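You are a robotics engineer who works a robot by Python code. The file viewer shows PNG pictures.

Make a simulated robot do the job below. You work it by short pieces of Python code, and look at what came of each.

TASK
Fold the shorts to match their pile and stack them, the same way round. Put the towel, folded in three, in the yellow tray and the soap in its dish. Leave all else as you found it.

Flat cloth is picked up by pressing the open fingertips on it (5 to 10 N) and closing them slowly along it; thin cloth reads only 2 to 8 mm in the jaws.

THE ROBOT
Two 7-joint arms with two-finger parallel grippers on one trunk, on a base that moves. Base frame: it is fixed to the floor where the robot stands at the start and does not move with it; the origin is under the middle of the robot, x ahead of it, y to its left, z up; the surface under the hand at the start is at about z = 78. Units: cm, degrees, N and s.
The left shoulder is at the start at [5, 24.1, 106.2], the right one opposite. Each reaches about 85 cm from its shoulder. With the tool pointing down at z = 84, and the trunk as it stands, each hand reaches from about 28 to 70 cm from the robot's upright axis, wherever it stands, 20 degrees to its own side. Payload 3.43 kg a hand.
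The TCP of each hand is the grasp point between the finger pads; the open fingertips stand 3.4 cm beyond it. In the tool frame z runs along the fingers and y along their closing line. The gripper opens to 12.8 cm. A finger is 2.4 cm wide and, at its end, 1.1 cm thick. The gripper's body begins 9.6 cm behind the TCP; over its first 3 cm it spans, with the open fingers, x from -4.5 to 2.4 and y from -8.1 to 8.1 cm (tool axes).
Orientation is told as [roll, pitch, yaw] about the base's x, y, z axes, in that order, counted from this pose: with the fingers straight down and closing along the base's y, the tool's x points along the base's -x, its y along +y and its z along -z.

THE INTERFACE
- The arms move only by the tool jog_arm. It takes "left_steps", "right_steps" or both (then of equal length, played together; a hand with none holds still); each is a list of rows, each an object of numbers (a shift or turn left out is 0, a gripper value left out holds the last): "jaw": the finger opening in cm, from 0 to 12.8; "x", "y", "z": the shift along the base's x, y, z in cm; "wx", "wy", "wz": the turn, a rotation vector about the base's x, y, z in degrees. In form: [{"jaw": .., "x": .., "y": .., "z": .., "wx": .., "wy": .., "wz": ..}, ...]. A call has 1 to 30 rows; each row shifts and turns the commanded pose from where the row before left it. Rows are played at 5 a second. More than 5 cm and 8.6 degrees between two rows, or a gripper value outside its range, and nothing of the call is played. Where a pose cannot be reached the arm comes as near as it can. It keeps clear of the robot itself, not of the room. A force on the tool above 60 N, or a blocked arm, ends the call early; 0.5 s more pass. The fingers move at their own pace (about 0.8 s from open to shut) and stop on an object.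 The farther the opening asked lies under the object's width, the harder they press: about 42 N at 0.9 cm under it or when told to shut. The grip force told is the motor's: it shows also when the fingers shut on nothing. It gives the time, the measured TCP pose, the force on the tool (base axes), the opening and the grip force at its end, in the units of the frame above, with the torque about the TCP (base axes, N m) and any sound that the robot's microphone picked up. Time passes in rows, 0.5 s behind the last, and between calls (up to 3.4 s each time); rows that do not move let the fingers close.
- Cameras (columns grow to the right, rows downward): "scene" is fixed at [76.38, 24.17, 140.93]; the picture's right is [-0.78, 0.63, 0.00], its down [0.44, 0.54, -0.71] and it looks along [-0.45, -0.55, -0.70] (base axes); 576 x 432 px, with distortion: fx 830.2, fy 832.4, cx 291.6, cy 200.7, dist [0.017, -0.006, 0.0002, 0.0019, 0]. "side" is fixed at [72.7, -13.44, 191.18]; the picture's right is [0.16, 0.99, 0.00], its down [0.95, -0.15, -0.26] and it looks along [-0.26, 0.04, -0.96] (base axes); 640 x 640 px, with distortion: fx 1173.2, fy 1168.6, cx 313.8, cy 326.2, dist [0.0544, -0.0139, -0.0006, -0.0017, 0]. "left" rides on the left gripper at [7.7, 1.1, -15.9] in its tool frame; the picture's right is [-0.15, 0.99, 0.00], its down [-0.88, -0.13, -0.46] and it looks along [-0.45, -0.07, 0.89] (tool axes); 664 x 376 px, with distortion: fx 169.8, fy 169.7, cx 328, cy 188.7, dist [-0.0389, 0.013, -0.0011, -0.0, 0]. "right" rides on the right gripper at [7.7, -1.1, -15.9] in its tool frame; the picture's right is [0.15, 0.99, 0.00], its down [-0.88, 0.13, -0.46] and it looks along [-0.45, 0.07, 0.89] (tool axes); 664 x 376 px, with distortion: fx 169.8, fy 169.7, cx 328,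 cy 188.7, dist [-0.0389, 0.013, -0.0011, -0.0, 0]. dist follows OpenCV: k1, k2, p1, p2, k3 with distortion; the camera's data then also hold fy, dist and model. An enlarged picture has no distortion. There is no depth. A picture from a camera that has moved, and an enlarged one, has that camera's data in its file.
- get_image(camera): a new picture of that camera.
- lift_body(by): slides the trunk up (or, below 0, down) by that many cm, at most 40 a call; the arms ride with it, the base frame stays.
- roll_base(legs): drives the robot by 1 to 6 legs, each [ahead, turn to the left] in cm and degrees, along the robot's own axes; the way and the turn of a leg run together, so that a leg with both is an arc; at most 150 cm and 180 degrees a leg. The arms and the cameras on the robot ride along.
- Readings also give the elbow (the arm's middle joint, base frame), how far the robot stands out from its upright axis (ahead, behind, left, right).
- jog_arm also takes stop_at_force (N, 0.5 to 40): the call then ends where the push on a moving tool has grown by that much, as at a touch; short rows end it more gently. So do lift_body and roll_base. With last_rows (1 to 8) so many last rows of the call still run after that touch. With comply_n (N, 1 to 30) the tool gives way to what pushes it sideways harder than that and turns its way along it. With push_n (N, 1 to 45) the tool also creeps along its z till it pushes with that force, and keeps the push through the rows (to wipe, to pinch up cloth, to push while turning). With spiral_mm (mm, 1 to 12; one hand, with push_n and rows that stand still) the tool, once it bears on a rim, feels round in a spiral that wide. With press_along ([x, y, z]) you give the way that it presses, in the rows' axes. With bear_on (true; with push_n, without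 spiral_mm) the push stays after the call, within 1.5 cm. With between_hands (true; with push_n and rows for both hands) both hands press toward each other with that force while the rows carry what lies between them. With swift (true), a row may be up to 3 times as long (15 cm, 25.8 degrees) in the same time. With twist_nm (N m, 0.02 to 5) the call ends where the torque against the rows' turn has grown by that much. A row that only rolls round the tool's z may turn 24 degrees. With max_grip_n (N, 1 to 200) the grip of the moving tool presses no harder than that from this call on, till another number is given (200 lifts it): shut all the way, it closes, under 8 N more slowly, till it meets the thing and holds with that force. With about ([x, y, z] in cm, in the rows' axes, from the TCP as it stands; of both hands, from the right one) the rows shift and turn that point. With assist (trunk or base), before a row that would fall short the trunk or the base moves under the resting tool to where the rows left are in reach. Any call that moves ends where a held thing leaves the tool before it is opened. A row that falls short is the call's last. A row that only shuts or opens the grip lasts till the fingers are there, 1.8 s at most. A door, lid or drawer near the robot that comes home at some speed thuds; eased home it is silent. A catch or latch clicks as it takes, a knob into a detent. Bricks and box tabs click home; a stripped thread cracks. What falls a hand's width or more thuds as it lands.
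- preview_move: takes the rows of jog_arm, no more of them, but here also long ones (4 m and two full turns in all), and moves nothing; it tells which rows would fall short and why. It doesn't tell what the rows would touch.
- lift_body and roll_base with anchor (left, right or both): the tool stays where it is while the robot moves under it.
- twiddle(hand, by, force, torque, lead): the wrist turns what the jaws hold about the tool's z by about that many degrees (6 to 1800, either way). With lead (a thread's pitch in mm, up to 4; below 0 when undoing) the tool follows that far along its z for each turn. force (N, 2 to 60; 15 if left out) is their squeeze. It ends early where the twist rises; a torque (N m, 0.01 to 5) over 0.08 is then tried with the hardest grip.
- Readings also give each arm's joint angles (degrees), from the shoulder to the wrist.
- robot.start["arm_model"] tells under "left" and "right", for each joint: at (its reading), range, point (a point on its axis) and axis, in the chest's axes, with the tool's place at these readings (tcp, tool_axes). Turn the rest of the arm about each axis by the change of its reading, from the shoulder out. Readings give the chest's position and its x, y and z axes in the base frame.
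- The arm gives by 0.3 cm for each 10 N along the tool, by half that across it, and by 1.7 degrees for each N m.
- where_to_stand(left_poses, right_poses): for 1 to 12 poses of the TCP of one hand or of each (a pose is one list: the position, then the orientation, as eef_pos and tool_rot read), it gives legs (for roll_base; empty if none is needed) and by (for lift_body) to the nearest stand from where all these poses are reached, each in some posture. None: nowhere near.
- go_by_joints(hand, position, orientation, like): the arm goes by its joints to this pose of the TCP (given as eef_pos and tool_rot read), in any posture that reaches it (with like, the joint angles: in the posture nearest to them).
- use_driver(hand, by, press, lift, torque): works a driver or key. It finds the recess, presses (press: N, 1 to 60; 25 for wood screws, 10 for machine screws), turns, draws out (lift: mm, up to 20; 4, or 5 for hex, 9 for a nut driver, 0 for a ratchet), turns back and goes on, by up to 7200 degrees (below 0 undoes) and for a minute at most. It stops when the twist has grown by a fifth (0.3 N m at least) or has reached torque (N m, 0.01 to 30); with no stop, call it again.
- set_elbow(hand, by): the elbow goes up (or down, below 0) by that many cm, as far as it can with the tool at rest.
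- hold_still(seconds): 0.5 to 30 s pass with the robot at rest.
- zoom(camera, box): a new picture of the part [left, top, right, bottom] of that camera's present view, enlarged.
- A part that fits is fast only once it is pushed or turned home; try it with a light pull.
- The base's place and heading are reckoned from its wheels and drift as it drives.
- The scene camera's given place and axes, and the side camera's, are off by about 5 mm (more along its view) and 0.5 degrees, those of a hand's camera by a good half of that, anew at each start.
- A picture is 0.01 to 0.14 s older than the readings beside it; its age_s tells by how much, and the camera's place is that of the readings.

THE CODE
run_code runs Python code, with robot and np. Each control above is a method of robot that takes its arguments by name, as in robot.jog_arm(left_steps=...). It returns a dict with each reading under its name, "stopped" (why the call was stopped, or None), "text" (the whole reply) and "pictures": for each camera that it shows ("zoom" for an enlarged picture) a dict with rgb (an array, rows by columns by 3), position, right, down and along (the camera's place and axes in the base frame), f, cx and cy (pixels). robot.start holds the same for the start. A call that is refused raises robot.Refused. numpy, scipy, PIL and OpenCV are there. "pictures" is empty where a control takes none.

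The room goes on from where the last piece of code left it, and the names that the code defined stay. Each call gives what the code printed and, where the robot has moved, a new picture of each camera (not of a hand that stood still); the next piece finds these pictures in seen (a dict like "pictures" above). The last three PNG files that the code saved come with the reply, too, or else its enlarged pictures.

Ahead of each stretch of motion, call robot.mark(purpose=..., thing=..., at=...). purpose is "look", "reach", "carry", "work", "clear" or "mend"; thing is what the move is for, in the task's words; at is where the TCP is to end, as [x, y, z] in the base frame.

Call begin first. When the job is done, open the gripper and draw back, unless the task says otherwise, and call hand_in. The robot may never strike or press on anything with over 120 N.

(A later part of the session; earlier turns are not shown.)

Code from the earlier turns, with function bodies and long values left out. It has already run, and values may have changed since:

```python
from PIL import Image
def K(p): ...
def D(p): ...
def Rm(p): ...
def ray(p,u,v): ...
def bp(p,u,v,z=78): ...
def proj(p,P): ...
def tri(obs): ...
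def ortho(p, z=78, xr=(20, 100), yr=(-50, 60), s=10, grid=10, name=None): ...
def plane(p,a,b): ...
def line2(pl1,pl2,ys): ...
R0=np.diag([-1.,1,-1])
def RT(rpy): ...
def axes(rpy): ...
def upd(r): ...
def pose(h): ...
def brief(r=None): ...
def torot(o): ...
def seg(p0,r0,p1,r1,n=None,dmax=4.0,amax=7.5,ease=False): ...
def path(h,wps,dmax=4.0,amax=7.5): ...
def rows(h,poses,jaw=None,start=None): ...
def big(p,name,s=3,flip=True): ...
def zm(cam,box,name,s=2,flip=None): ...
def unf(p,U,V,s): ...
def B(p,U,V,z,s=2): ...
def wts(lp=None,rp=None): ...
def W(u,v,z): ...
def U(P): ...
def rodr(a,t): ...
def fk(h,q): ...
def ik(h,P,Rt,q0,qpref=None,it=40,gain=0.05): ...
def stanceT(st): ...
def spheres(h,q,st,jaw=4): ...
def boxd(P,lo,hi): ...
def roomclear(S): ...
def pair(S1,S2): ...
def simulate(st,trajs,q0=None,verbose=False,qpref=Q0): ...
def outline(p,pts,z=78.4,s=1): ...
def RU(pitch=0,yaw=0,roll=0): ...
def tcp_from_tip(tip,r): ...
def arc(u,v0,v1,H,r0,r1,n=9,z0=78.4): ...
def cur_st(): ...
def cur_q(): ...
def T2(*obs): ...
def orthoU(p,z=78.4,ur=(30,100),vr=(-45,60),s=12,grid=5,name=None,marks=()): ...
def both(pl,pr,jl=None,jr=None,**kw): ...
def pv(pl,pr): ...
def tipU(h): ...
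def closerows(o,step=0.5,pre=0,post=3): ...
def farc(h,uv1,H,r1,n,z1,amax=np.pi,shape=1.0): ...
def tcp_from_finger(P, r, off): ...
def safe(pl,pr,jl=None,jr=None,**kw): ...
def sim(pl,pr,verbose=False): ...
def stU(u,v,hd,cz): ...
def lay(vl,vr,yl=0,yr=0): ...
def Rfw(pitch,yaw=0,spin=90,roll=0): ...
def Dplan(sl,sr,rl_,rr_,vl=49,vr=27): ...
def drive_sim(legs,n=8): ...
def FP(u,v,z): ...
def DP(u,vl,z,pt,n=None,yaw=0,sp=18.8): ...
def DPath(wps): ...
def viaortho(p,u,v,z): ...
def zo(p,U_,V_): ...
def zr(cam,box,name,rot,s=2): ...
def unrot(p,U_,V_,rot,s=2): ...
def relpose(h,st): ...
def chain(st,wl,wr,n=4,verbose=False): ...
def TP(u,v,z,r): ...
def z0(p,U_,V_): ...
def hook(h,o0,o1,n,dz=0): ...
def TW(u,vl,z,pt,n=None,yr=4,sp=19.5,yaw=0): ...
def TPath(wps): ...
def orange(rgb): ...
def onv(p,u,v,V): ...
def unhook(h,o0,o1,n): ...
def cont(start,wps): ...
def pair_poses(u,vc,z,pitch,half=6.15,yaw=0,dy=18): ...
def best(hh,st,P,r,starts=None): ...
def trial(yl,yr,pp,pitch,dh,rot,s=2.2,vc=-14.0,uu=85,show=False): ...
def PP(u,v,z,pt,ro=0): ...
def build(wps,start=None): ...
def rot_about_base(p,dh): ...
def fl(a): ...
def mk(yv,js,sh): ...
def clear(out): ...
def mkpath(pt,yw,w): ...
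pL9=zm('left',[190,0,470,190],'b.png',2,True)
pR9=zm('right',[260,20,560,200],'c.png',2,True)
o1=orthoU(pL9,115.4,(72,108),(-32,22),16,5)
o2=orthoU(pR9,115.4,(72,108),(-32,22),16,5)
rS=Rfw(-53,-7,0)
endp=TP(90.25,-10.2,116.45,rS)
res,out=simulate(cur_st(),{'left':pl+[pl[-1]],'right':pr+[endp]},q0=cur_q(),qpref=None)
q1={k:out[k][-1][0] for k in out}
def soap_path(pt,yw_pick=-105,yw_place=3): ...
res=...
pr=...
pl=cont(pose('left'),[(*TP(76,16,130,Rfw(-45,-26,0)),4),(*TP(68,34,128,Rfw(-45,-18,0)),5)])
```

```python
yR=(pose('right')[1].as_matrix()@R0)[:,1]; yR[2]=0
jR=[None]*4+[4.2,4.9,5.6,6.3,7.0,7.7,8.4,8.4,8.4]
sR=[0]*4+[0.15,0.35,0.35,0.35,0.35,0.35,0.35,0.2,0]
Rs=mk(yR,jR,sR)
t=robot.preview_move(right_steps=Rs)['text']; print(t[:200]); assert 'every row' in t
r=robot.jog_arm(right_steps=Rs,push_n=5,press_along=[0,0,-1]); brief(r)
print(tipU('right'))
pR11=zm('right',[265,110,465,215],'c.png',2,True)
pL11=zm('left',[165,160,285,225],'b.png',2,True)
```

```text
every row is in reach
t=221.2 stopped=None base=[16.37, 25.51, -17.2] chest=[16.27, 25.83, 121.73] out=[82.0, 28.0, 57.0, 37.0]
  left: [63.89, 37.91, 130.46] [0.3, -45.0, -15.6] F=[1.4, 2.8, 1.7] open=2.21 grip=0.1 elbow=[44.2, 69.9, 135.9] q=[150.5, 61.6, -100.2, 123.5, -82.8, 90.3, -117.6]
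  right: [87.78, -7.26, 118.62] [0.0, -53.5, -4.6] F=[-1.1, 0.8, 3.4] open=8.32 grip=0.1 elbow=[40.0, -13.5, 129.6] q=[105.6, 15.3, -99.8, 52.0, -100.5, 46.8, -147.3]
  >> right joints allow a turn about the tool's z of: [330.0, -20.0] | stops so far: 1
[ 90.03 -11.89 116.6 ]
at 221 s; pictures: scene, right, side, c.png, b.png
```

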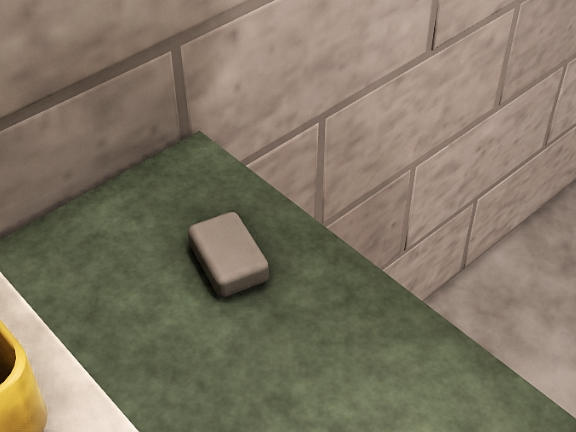

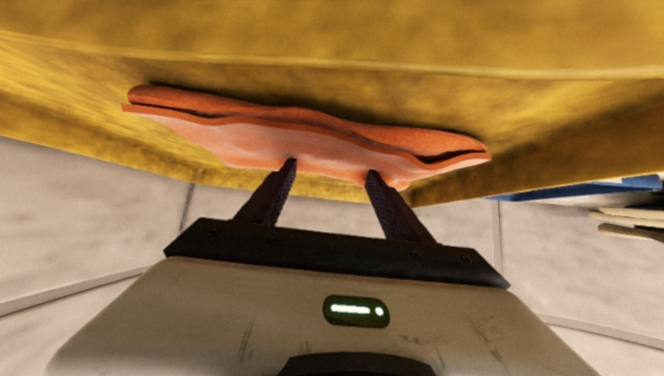

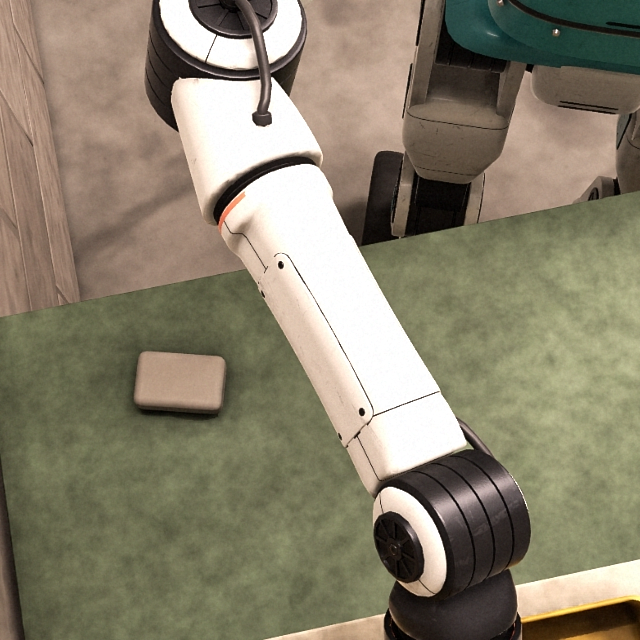

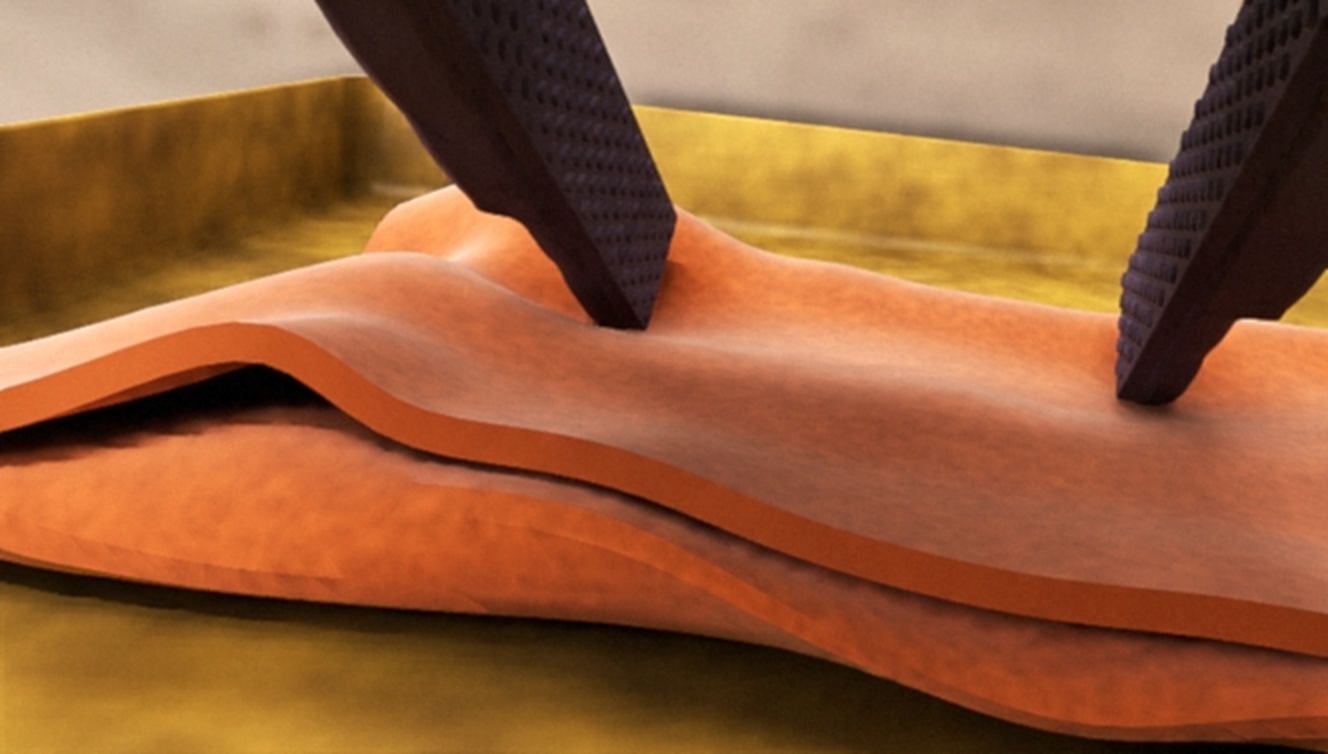

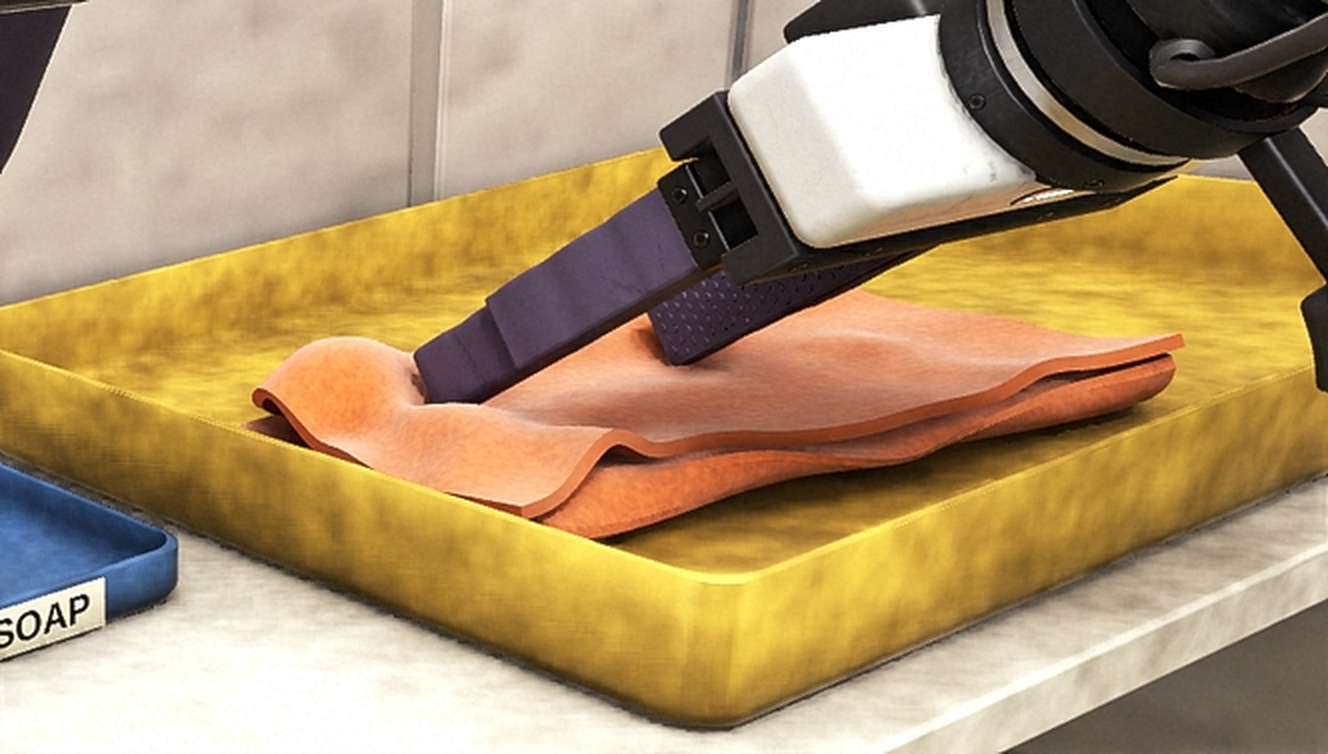

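```python
def yvec(yw): return np.array([-np.sin(np.radians(yw)),np.cos(np.radians(yw))])
t0=tipU('right'); A=t0[:2]-(8.32/2+0.55)*yvec(-7.4)
ws=[8.4,8.9,9.4,9.9,10.4,10.9,11.4,11.4,11.4]
wl=[8.32,8.55,9.0,9.5,10.0,10.5,11.0,11.4,11.4]
yws=[-8.5,-10.3,-12.1,-13.9,-15.5,-16.8,-17.6,-18,-18]
pr=[]
for w_,yw in zip(wl,yws):
    c=A+(w_/2+0.55)*yvec(yw); pr.append(TP(c[0],c[1],t0[2],Rfw(-53.5,yw,0)))
ws[0]=None
res,out=simulate(cur_st(),{'left':[pose('left')]*9,'right':pr},q0=cur_q(),qpref=None); print(res,clear(out))
r=safe(None,pr,None,ws,push_n=5,press_along=[0,0,-1])
print(tipU('right'))
pR11=zm('right',[265,110,465,215],'c.png',2,True)
pL11=zm('left',[165,160,285,225],'b.png',2,True)
```

```text
{'lerr': 0.0, 'lshelf': 18.7, 'lwall': 74.1, 'lq4': 123.5, 'llim': 20.5, 'rerr': 0.0, 'rshelf': 5.2, 'rwall': 23.0, 'rq4': 45.1, 'rlim': 27.6, 'pair': 30.4} {'lrim': 35.1, 'llrim': 35.1, 'lpile': 14.1, 'ldish': 31.7, 'rrim': 3.0, 'rlrim': 5.3, 'rpile': 19.7, 'rdish': 10.8}
t=223.2 stopped=None base=[16.37, 25.51, -17.2] chest=[16.24, 25.82, 121.74] out=[82.0, 28.0, 57.0, 32.0]
  left: [63.85, 37.89, 130.48] [0.3, -45.1, -15.6] F=[1.7, 2.8, 1.7] open=2.21 grip=0.0 elbow=[44.2, 69.9, 135.9] q=[150.5, 61.6, -100.2, 123.5, -82.8, 90.3, -117.6]
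  right: [89.04, -5.5, 118.55] [-0.1, -53.3, -14.6] F=[-1.4, 0.5, 6.4] open=11.31 grip=0.1 elbow=[42.0, -8.9, 130.0] q=[106.2, 6.0, -103.3, 44.3, -105.8, 51.5, -134.3]
  >> right joints allow a turn about the tool's z of: [320.0, -40.0] | stops so far: 1
[ 91.26 -10.66 116.52]
at 223 s; pictures: scene, right, side, c.png, b.png
```

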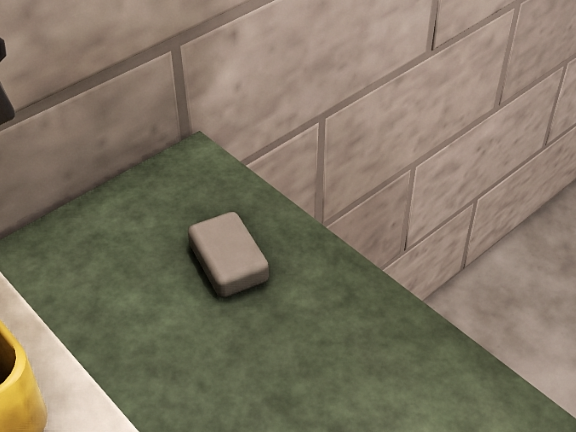

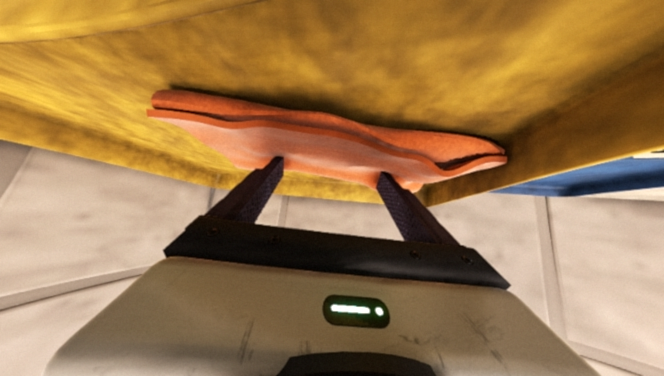

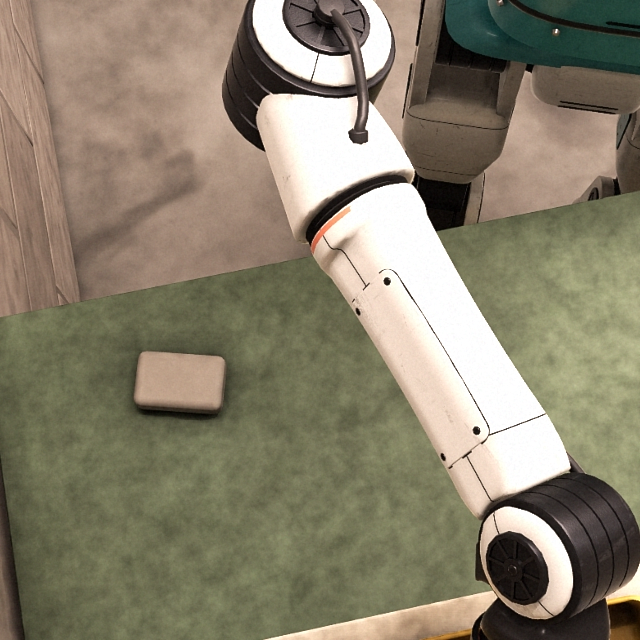

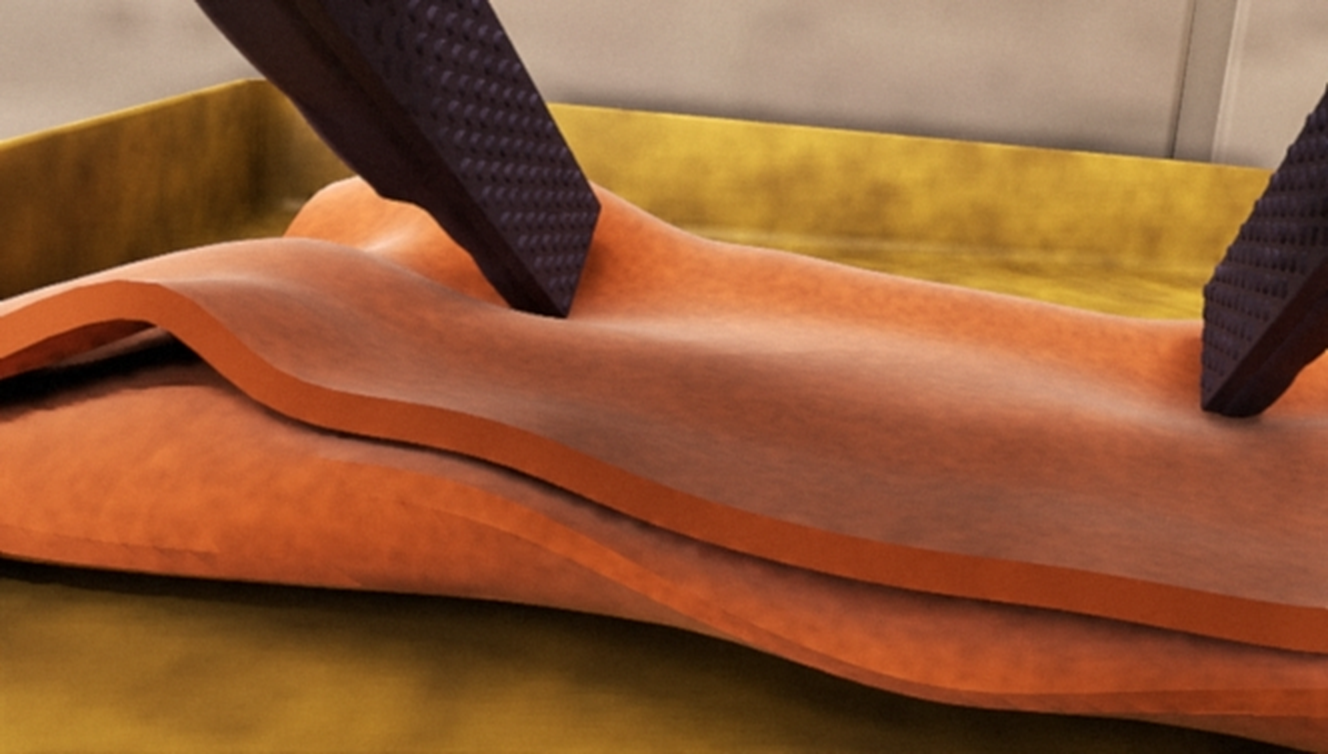

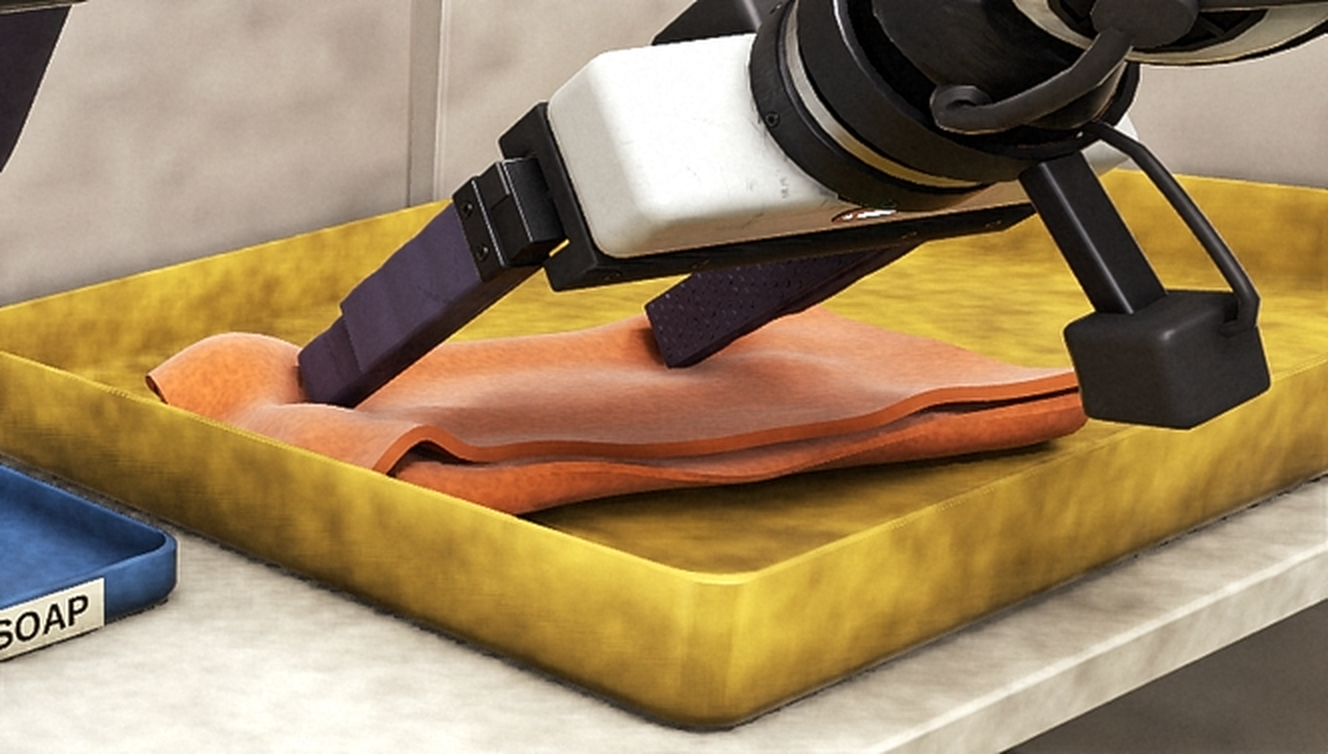

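```python
t0=tipU('right')
pr=[TP(t0[0],t0[1],117.6,Rfw(-53,-18,0)),TP(90.6,-10.6,119.8,Rfw(-52,-18,0)),TP(89,-10.6,122.3,Rfw(-50,-18,0)),TP(86.8,-10.8,124.5,Rfw(-48,-18,0)),TP(84.2,-11,126.2,Rfw(-46,-18,0)),TP(81.5,-11.5,127,Rfw(-44,-18,0))]
robot.mark(purpose='clear',thing='folded towel',at=[float(v) for v in pr[-1][0]])
r=safe(None,pr,None,[None,None,10,9,8.4,8.4])
pR12=zm('right',[235,60,455,185],'c.png',2,True)
pL12=zm('left',[165,160,285,225],'b.png',2,True)
orthoU(pR12,115.4,(72,108),(-32,12),20,5,'a.png')
```

```text
t=225.4 stopped=None base=[16.37, 25.51, -17.2] chest=[16.31, 25.82, 121.73] out=[74.0, 28.0, 57.0, 37.0]
  left: [63.93, 37.9, 130.44] [0.3, -45.0, -15.6] F=[1.2, 2.3, 2.2] open=2.21 grip=0.2 elbow=[44.2, 69.9, 135.9] q=[150.5, 61.6, -100.2, 123.5, -82.8, 90.3, -117.6]
  right: [79.78, -6.67, 129.18] [-0.1, -43.9, -15.3] F=[-0.2, 2.5, -0.4] open=8.36 grip=0.0 elbow=[37.4, -12.5, 136.6] q=[119.7, 15.0, -96.8, 55.3, -94.5, 72.8, -140.0]
  >> right joints allow a turn about the tool's z of: [310.0, -30.0] | stops so far: 1
at 225 s; pictures: scene, right, side, c.png, b.png, a.png
```

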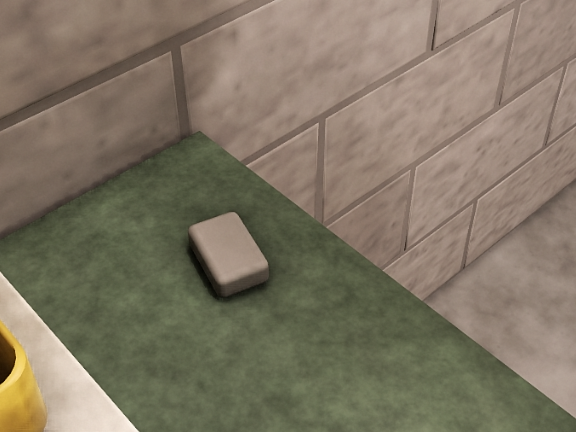

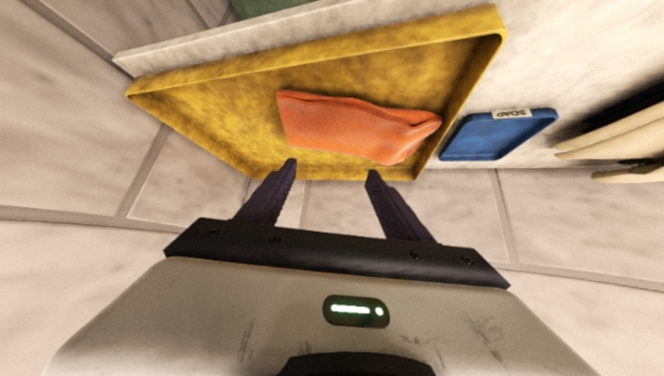

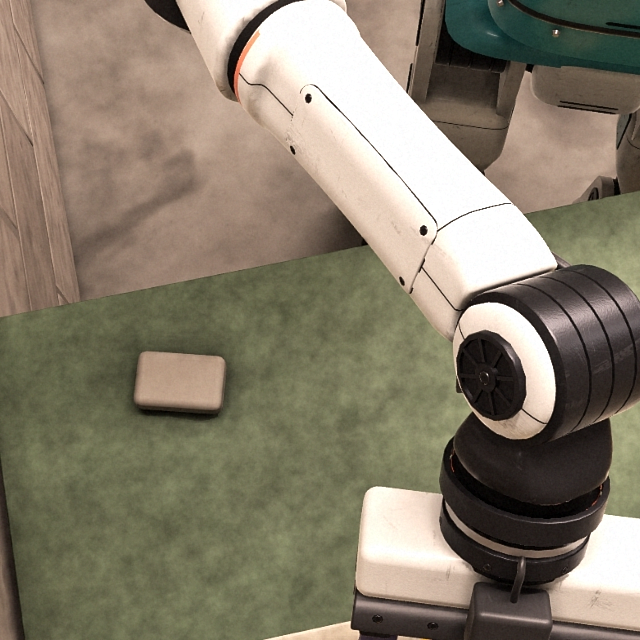

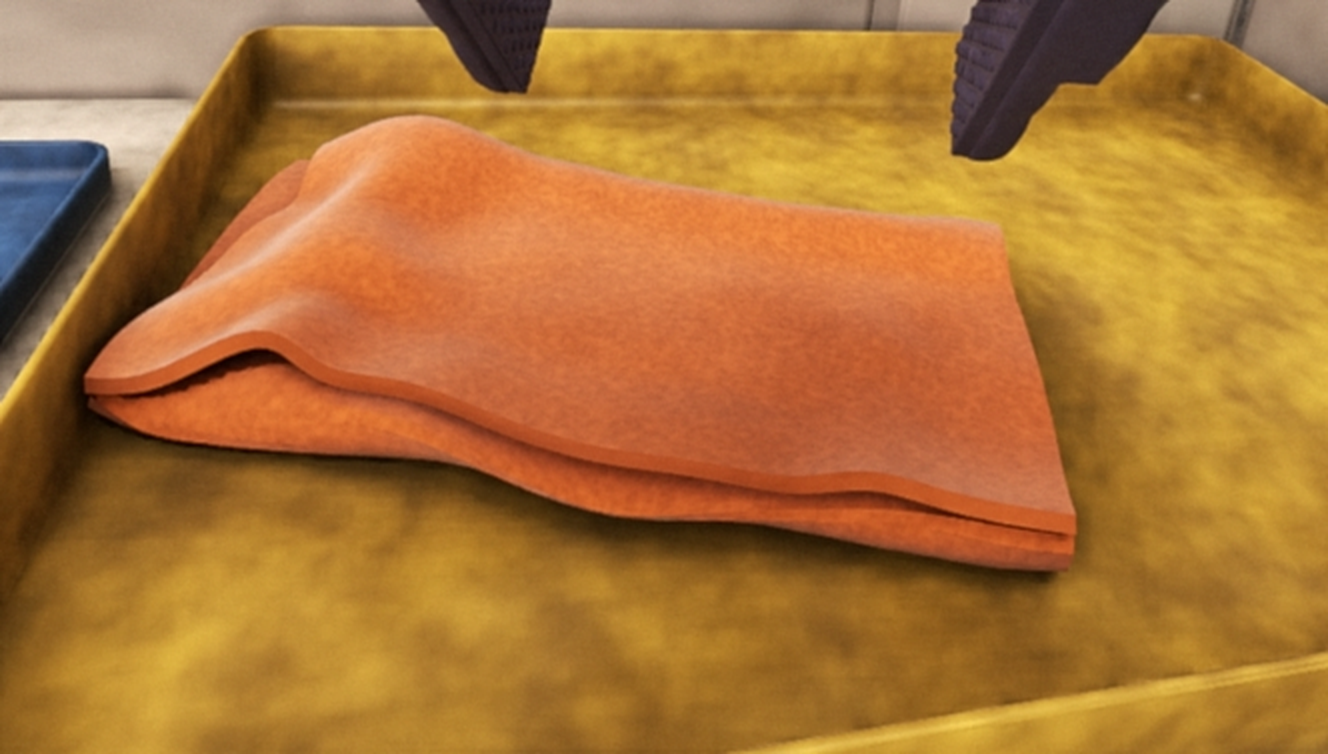

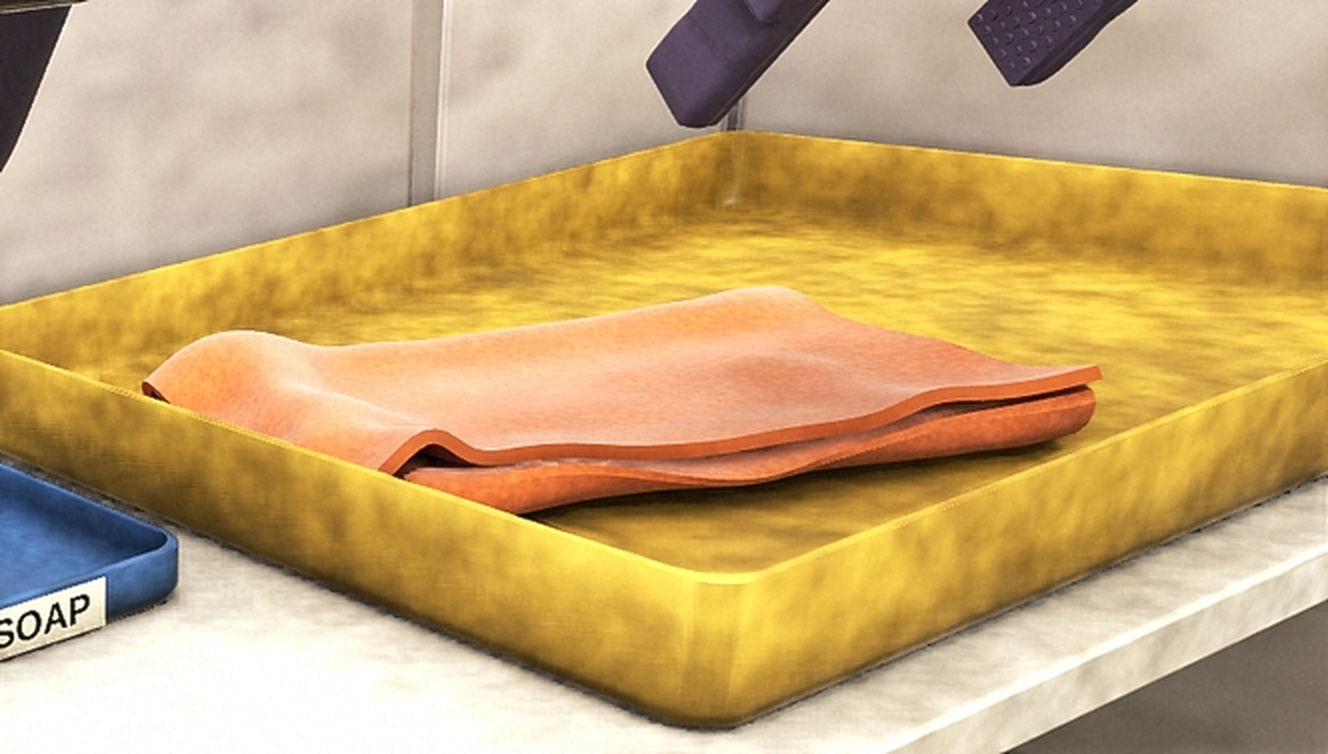

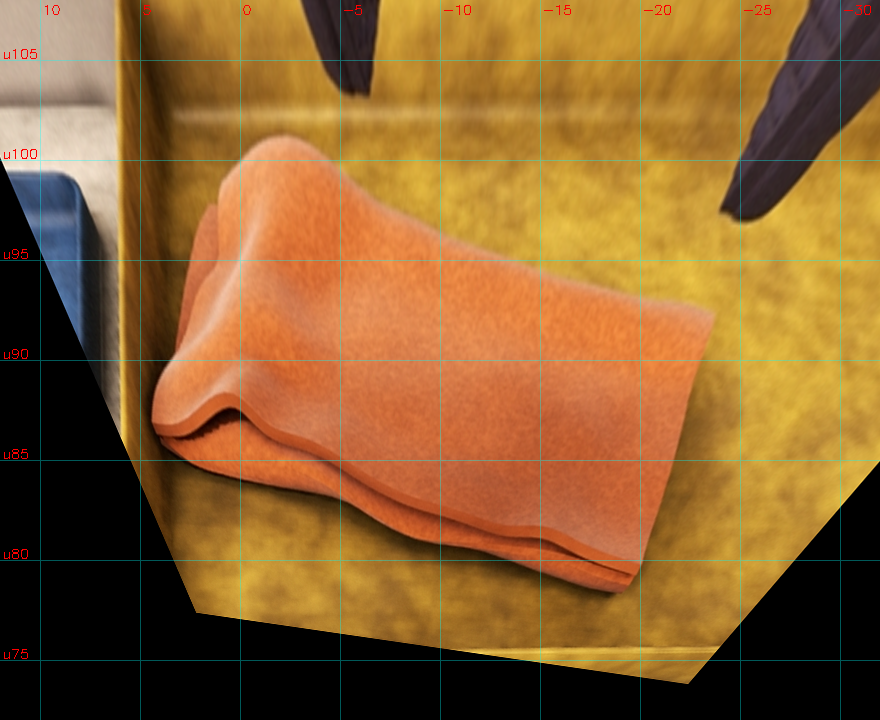

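```python
for nm,a,b in [('hump',(235,330),(415,116)),('top FR',(1100,368),(1076,516)),('fold FR',(1088,425),(1068,570)),('top BR',(775,287),(1001,224)),('top BL',(144,383),(320,148)),('front ridge',(437,431),(260,331)),('tray BL rim',(0,350),(0,0)),('tray BR rim',(735,131),(1215,38)),('tray BR floor',(732,205),(1197,98))]:
    X,e=tri([(pL12,*fl(a)),(pR12,*fl(b))]); print(nm,np.round(U(X),1),e)
for nm,a,z_ in [('fold FL',(90,408),115.6),('top FL',(86,378),116.8),('bottom BL',(305,160),115.2),('left wall foot',(60,480),114.8),('left wall foot2',(205,235),114.8)]:
    print(nm,np.round(U(bp(pR12,*fl(a),z_)),1))
```

```text
hump [ 95.4  -2.8 118. ] [0.36, 0.36]
top FR [ 78.6 -19.2 116.7] [0.12, 0.12]
fold FR [ 78.7 -19.5 114.8] [0.08, 0.08]
top BR [ 90.4 -22.8 116.4] [0.31, 0.31]
top BL [ 96.1   0.4 116.6] [0.23, 0.23]
front ridge [ 85.1  -0.3 117.6] [0.28, 0.28]
tray BL rim [ 93.7   8.5 121.4] [1.6, 1.6]
tray BR rim [104.2 -40.9 117.6] [0.38, 0.38]
tray BR floor [103.8 -40.6 114.4] [0.42, 0.42]
fold FL [ 85.6   3.8 115.6]
top FL [ 85.2   3.6 116.8]
bottom BL [ 98.1   1.4 115.2]
left wall foot [ 84.1   4.  114.8]
left wall foot2 [ 94.1   3.7 114.8]
at 225 s; pictures: none, as the robot has not moved
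```

```python
pr=cont(pose('right'),[(*TP(86.5,-10.2,121.5,Rfw(-49,-16,0)),3),(*TP(88.4,-9.7,118.2,Rfw(-51,-16,0)),2),(*TP(88.5,-9.6,116.8,Rfw(-51,-16,0)),2)])
sl=[TP(88.5+0.2*s,-9.6-6.0*s,116.8,Rfw(-51,-16+14*s,0)) for s in (0,0,0,0.05,0.15,0.28,0.43,0.58,0.72,0.85,0.95,1,1)]
res,out=simulate(cur_st(),{'left':[pose('left')]*len(pr+sl),'right':pr+sl},q0=cur_q(),qpref=None); print(res,clear(out),pv(None,pr+sl)[:200])
robot.mark(purpose='mend',thing='folded towel',at=[float(v) for v in sl[-1][0]])
r=safe(None,pr,None,10.0)
P,_=pose('right'); dz=P[2]-pr[-1][0][2]
sl=[(p+[0,0,dz],r_) for p,r_ in sl]
r=safe(None,sl,None,None,push_n=6,press_along=[0,0,-1])
print(tipU('right'))
pR12=zm('right',[130,70,530,230],'c.png',2,True)
pL12=zm('left',[165,160,285,225],'b.png',2,True)
```

```text
{'lerr': 0.0, 'lshelf': 18.7, 'lwall': 74.1, 'lq4': 123.5, 'llim': 20.1, 'rerr': 0.0, 'rshelf': 5.6, 'rwall': 20.6, 'rq4': 49.5, 'rlim': 7.2, 'pair': 28.8} {'lrim': 35.1, 'llrim': 35.1, 'lpile': 14.0, 'ldish': 31.6, 'rrim': 4.8, 'rlrim': 5.7, 'rpile': 19.5, 'rdish': 12.3} every row is in reach
t=227.3 stopped=None base=[16.37, 25.51, -17.2] chest=[16.3, 25.82, 121.74] out=[80.0, 28.0, 57.0, 35.0]
  left: [63.92, 37.9, 130.45] [0.3, -45.0, -15.6] F=[0.9, 2.1, 2.1] open=2.21 grip=0.0 elbow=[44.2, 69.9, 135.9] q=[150.5, 61.6, -100.2, 123.5, -82.8, 90.3, -117.6]
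  right: [86.31, -4.71, 118.97] [-0.1, -50.9, -13.2] F=[-1.7, 0.3, 0.6] open=9.96 grip=0.2 elbow=[40.6, -11.4, 131.1] q=[108.6, 11.1, -102.0, 54.8, -106.1, 55.6, -131.5]
  >> right joints allow a turn about the tool's z of: [330.0, -40.0] | stops so far: 1
t=230.0 stopped=None base=[16.37, 25.51, -17.2] chest=[16.24, 25.86, 121.74] out=[83.0, 28.0, 57.0, 39.0]
  left: [63.86, 37.95, 130.47] [0.3, -45.1, -15.6] F=[0.8, 2.0, 2.1] open=2.21 grip=0.1 elbow=[44.2, 69.9, 135.9] q=[150.5, 61.6, -100.2, 123.5, -82.8, 90.2, -117.6]
  right: [86.68, -11.08, 118.5] [0.4, -51.2, 0.7] F=[-0.3, 4.1, 5.0] open=9.96 grip=0.0 elbow=[39.0, -15.7, 128.4] q=[103.2, 19.9, -93.8, 49.0, -92.1, 48.5, -165.6]
  >> right joints allow a turn about the tool's z of: [340.0, 0.0] | stops so far: 1
[ 88.68 -15.37 116.37]
at 230 s; pictures: scene, right, side, c.png, b.png
```

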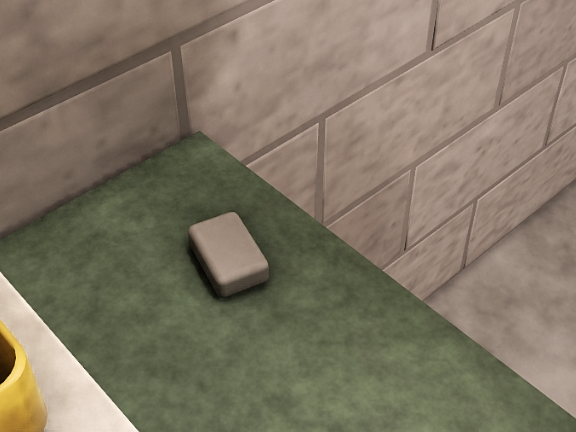

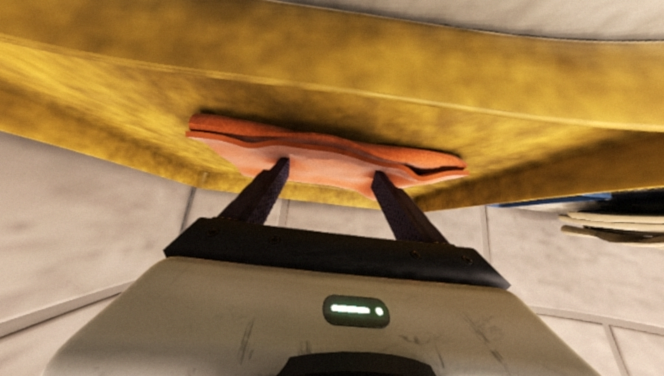

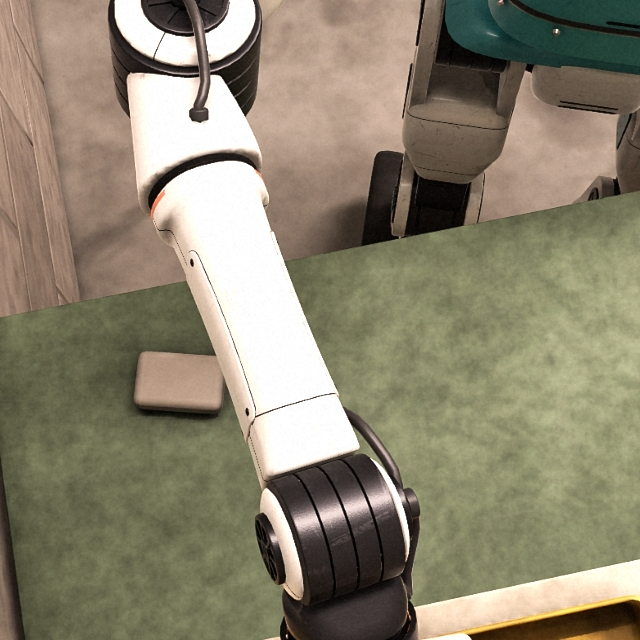

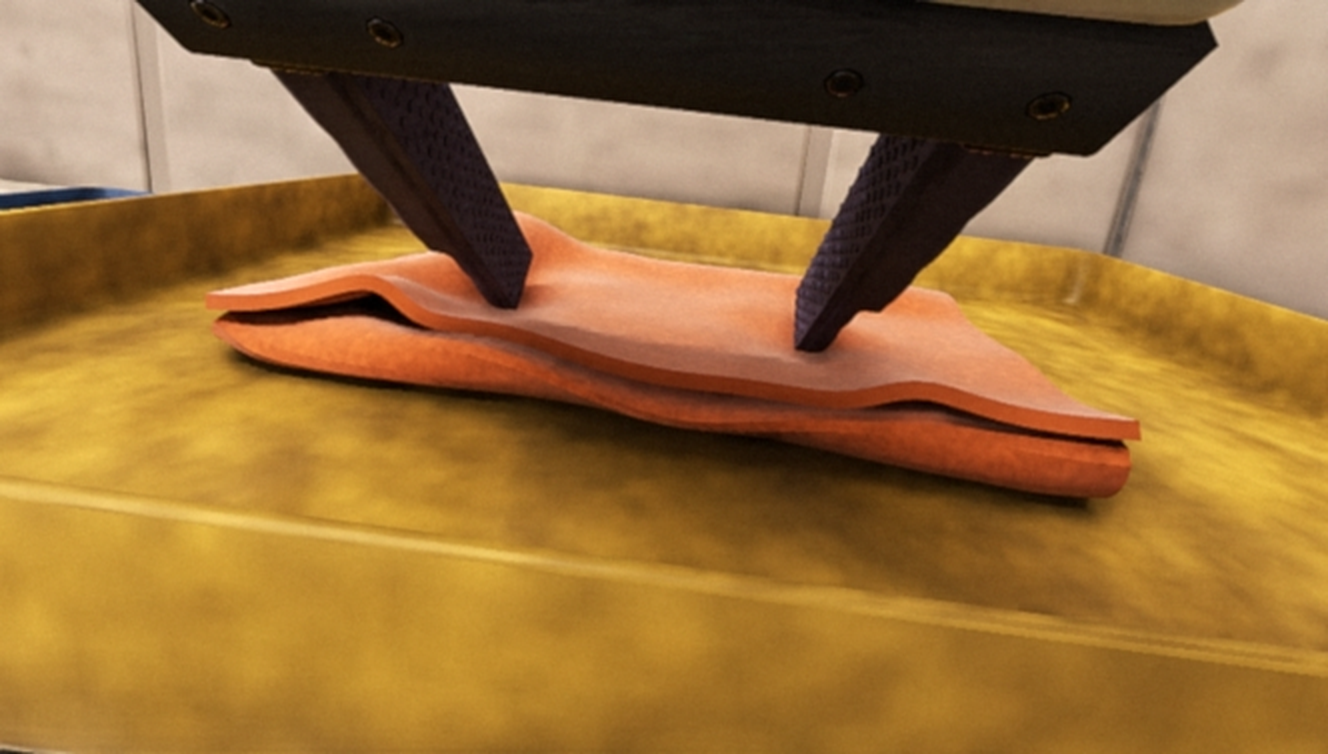

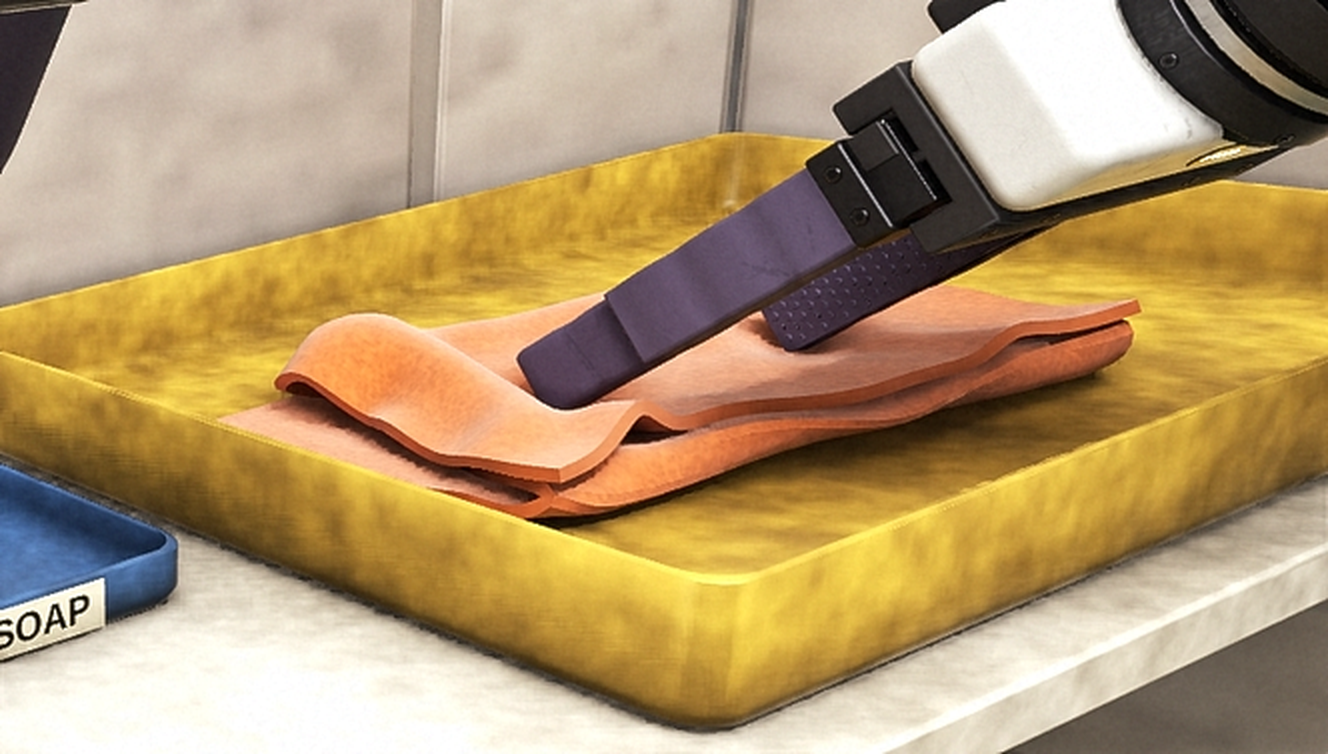

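```python
X,e=tri([(pL12,*fl((355,314))),(pR12,*fl((505,211)))]); print('crest',np.round(U(X),1),e)
yw=-18; rT=Rfw(-54,yw,0)
c=np.array([93.2,-7.5])-5.53*yvec(yw)
t0=tipU('right')
pr=[TP(t0[0],t0[1],117.6,Rfw(-51.5,-3,0)),TP(89.2,-15,119.3,Rfw(-52,-7,0)),TP(90.2,-14,120.3,Rfw(-53,-12,0)),TP(c[0]-0.2,c[1]-0.2,120.2,Rfw(-54,-17,0)),TP(c[0],c[1],119.0,rT),TP(c[0],c[1],117.8,rT),TP(c[0],c[1],116.9,rT),TP(c[0],c[1],116.45,rT),TP(c[0],c[1],116.45,rT)]
res,out=simulate(cur_st(),{'left':[pose('left')]*len(pr),'right':pr},q0=cur_q(),qpref=None); print(c,res,clear(out),pv(None,pr)[:200])
```

```text
crest [ 94.   -6.9 117.9] [0.17, 0.17]
[ 91.49113602 -12.75934254] {'lerr': 0.0, 'lshelf': 18.7, 'lwall': 74.1, 'lq4': 123.7, 'llim': 20.5, 'rerr': 0.0, 'rshelf': 5.0, 'rwall': 20.7, 'rq4': 40.8, 'rlim': 9.8, 'pair': 31.9} {'lrim': 35.2, 'llrim': 35.2, 'lpile': 14.1, 'ldish': 31.7, 'rrim': 2.7, 'rlrim': 6.3, 'rpile': 21.7, 'rdish': 12.0} every row is in reach
at 230 s; pictures: scene, side
```

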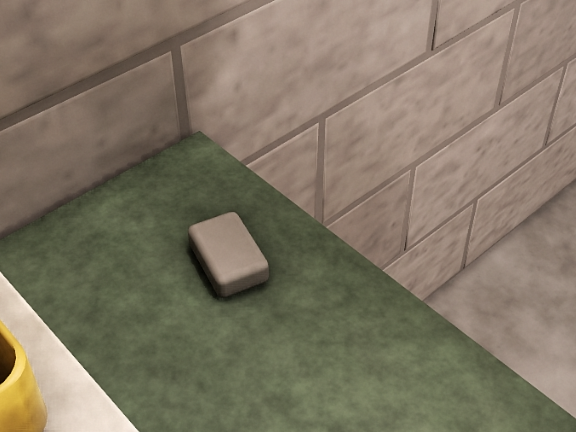

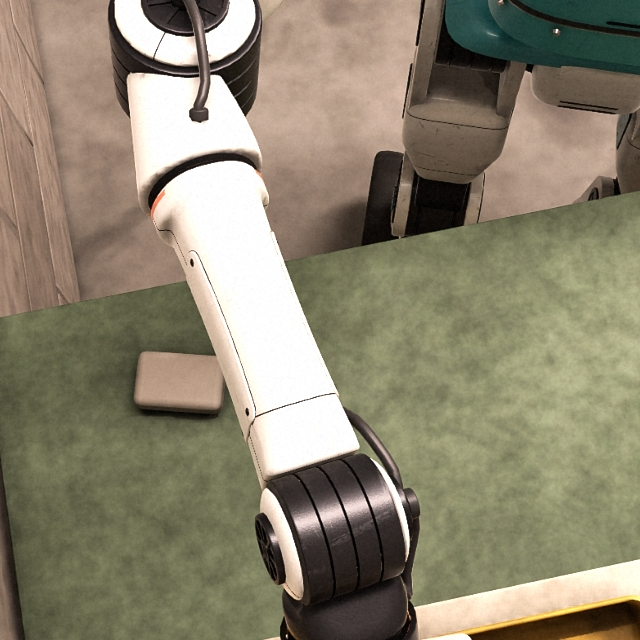

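```python
c=np.array([94.0,-7.1])-5.53*yvec(yw)
pr=[TP(t0[0],t0[1],117.6,Rfw(-51.5,-3,0)),TP(89.3,-15,119.3,Rfw(-52,-7,0)),TP(90.6,-13.9,120.3,Rfw(-53,-12,0)),TP(c[0]-0.3,c[1]-0.2,120.2,Rfw(-54,-17,0)),TP(c[0],c[1],119.0,rT),TP(c[0],c[1],117.8,rT),TP(c[0],c[1],116.9,rT),TP(c[0],c[1],116.45,rT),TP(c[0],c[1],116.4,rT),TP(c[0],c[1],116.4,rT)]
out_=[TP(c[0],c[1],117.6,rT),TP(c[0]-0.6,c[1],119.8,Rfw(-53,-18,0)),TP(89.5,-12.6,122.3,Rfw(-51,-18,0)),TP(87,-13,124.5,Rfw(-49,-18,0)),TP(84,-13.5,126,Rfw(-47,-19,0)),TP(80.5,-14,126.5,Rfw(-46,-20,0))]
res,out=simulate(cur_st(),{'left':[pose('left')]*len(pr+out_),'right':pr+out_},q0=cur_q(),qpref=None); print(res,clear(out))
robot.mark(purpose='work',thing='folded towel',at=[float(v) for v in pr[-1][0]])
r=safe(None,pr)
robot.mark(purpose='clear',thing='folded towel',at=[float(v) for v in out_[-1][0]])
r=safe(None,out_,None,[None,None,9.2,8.6,8.6,8.6])
pR12=zm('right',[235,60,455,185],'c.png',2,True)
pL12=zm('left',[165,160,285,225],'b.png',2,True)
orthoU(pR12,115.4,(72,108),(-34,10),20,5,'a.png')
```

```text
{'lerr': 0.0, 'lshelf': 18.7, 'lwall': 74.1, 'lq4': 123.7, 'llim': 20.1, 'rerr': 0.0, 'rshelf': 5.0, 'rwall': 20.7, 'rq4': 36.0, 'rlim': 9.8, 'pair': 30.9} {'lrim': 35.2, 'llrim': 35.2, 'lpile': 14.1, 'ldish': 31.7, 'rrim': 2.1, 'rlrim': 6.0, 'rpile': 21.3, 'rdish': 11.4}
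t=232.1 stopped=None base=[16.37, 25.51, -17.2] chest=[16.23, 25.85, 121.74] out=[84.0, 28.0, 57.0, 32.0]
  left: [63.84, 37.94, 130.47] [0.3, -45.1, -15.6] F=[1.0, 1.0, 1.8] open=2.21 grip=0.1 elbow=[44.2, 69.9, 135.9] q=[150.5, 61.6, -100.2, 123.5, -82.8, 90.2, -117.5]
  right: [90.11, -7.24, 118.56] [0.6, -54.5, -15.9] F=[-0.5, 1.1, 7.0] open=9.97 grip=0.7 elbow=[42.4, -8.4, 129.2] q=[104.7, 5.0, -102.3, 38.9, -105.5, 49.4, -137.5]
  >> right joints allow a turn about the tool's z of: [320.0, -30.0] | stops so far: 1
t=233.8 stopped=None base=[16.36, 25.51, -17.2] chest=[16.31, 25.82, 121.73] out=[73.0, 28.0, 57.0, 40.0]
  left: [63.93, 37.91, 130.44] [0.3, -45.0, -15.6] F=[0.9, 2.2, 2.2] open=2.21 grip=0.1 elbow=[44.2, 69.9, 135.9] q=[150.5, 61.6, -100.2, 123.5, -82.8, 90.2, -117.6]
  right: [78.73, -9.43, 128.24] [-0.5, -45.6, -16.5] F=[-1.6, 1.5, -0.1] open=8.56 grip=0.1 elbow=[35.9, -15.2, 136.1] q=[119.5, 20.7, -97.8, 62.4, -97.4, 71.2, -136.7]
  >> right joints allow a turn about the tool's z of: [310.0, -30.0] | stops so far: 1
at 234 s; pictures: scene, right, side, c.png, b.png, a.png
```

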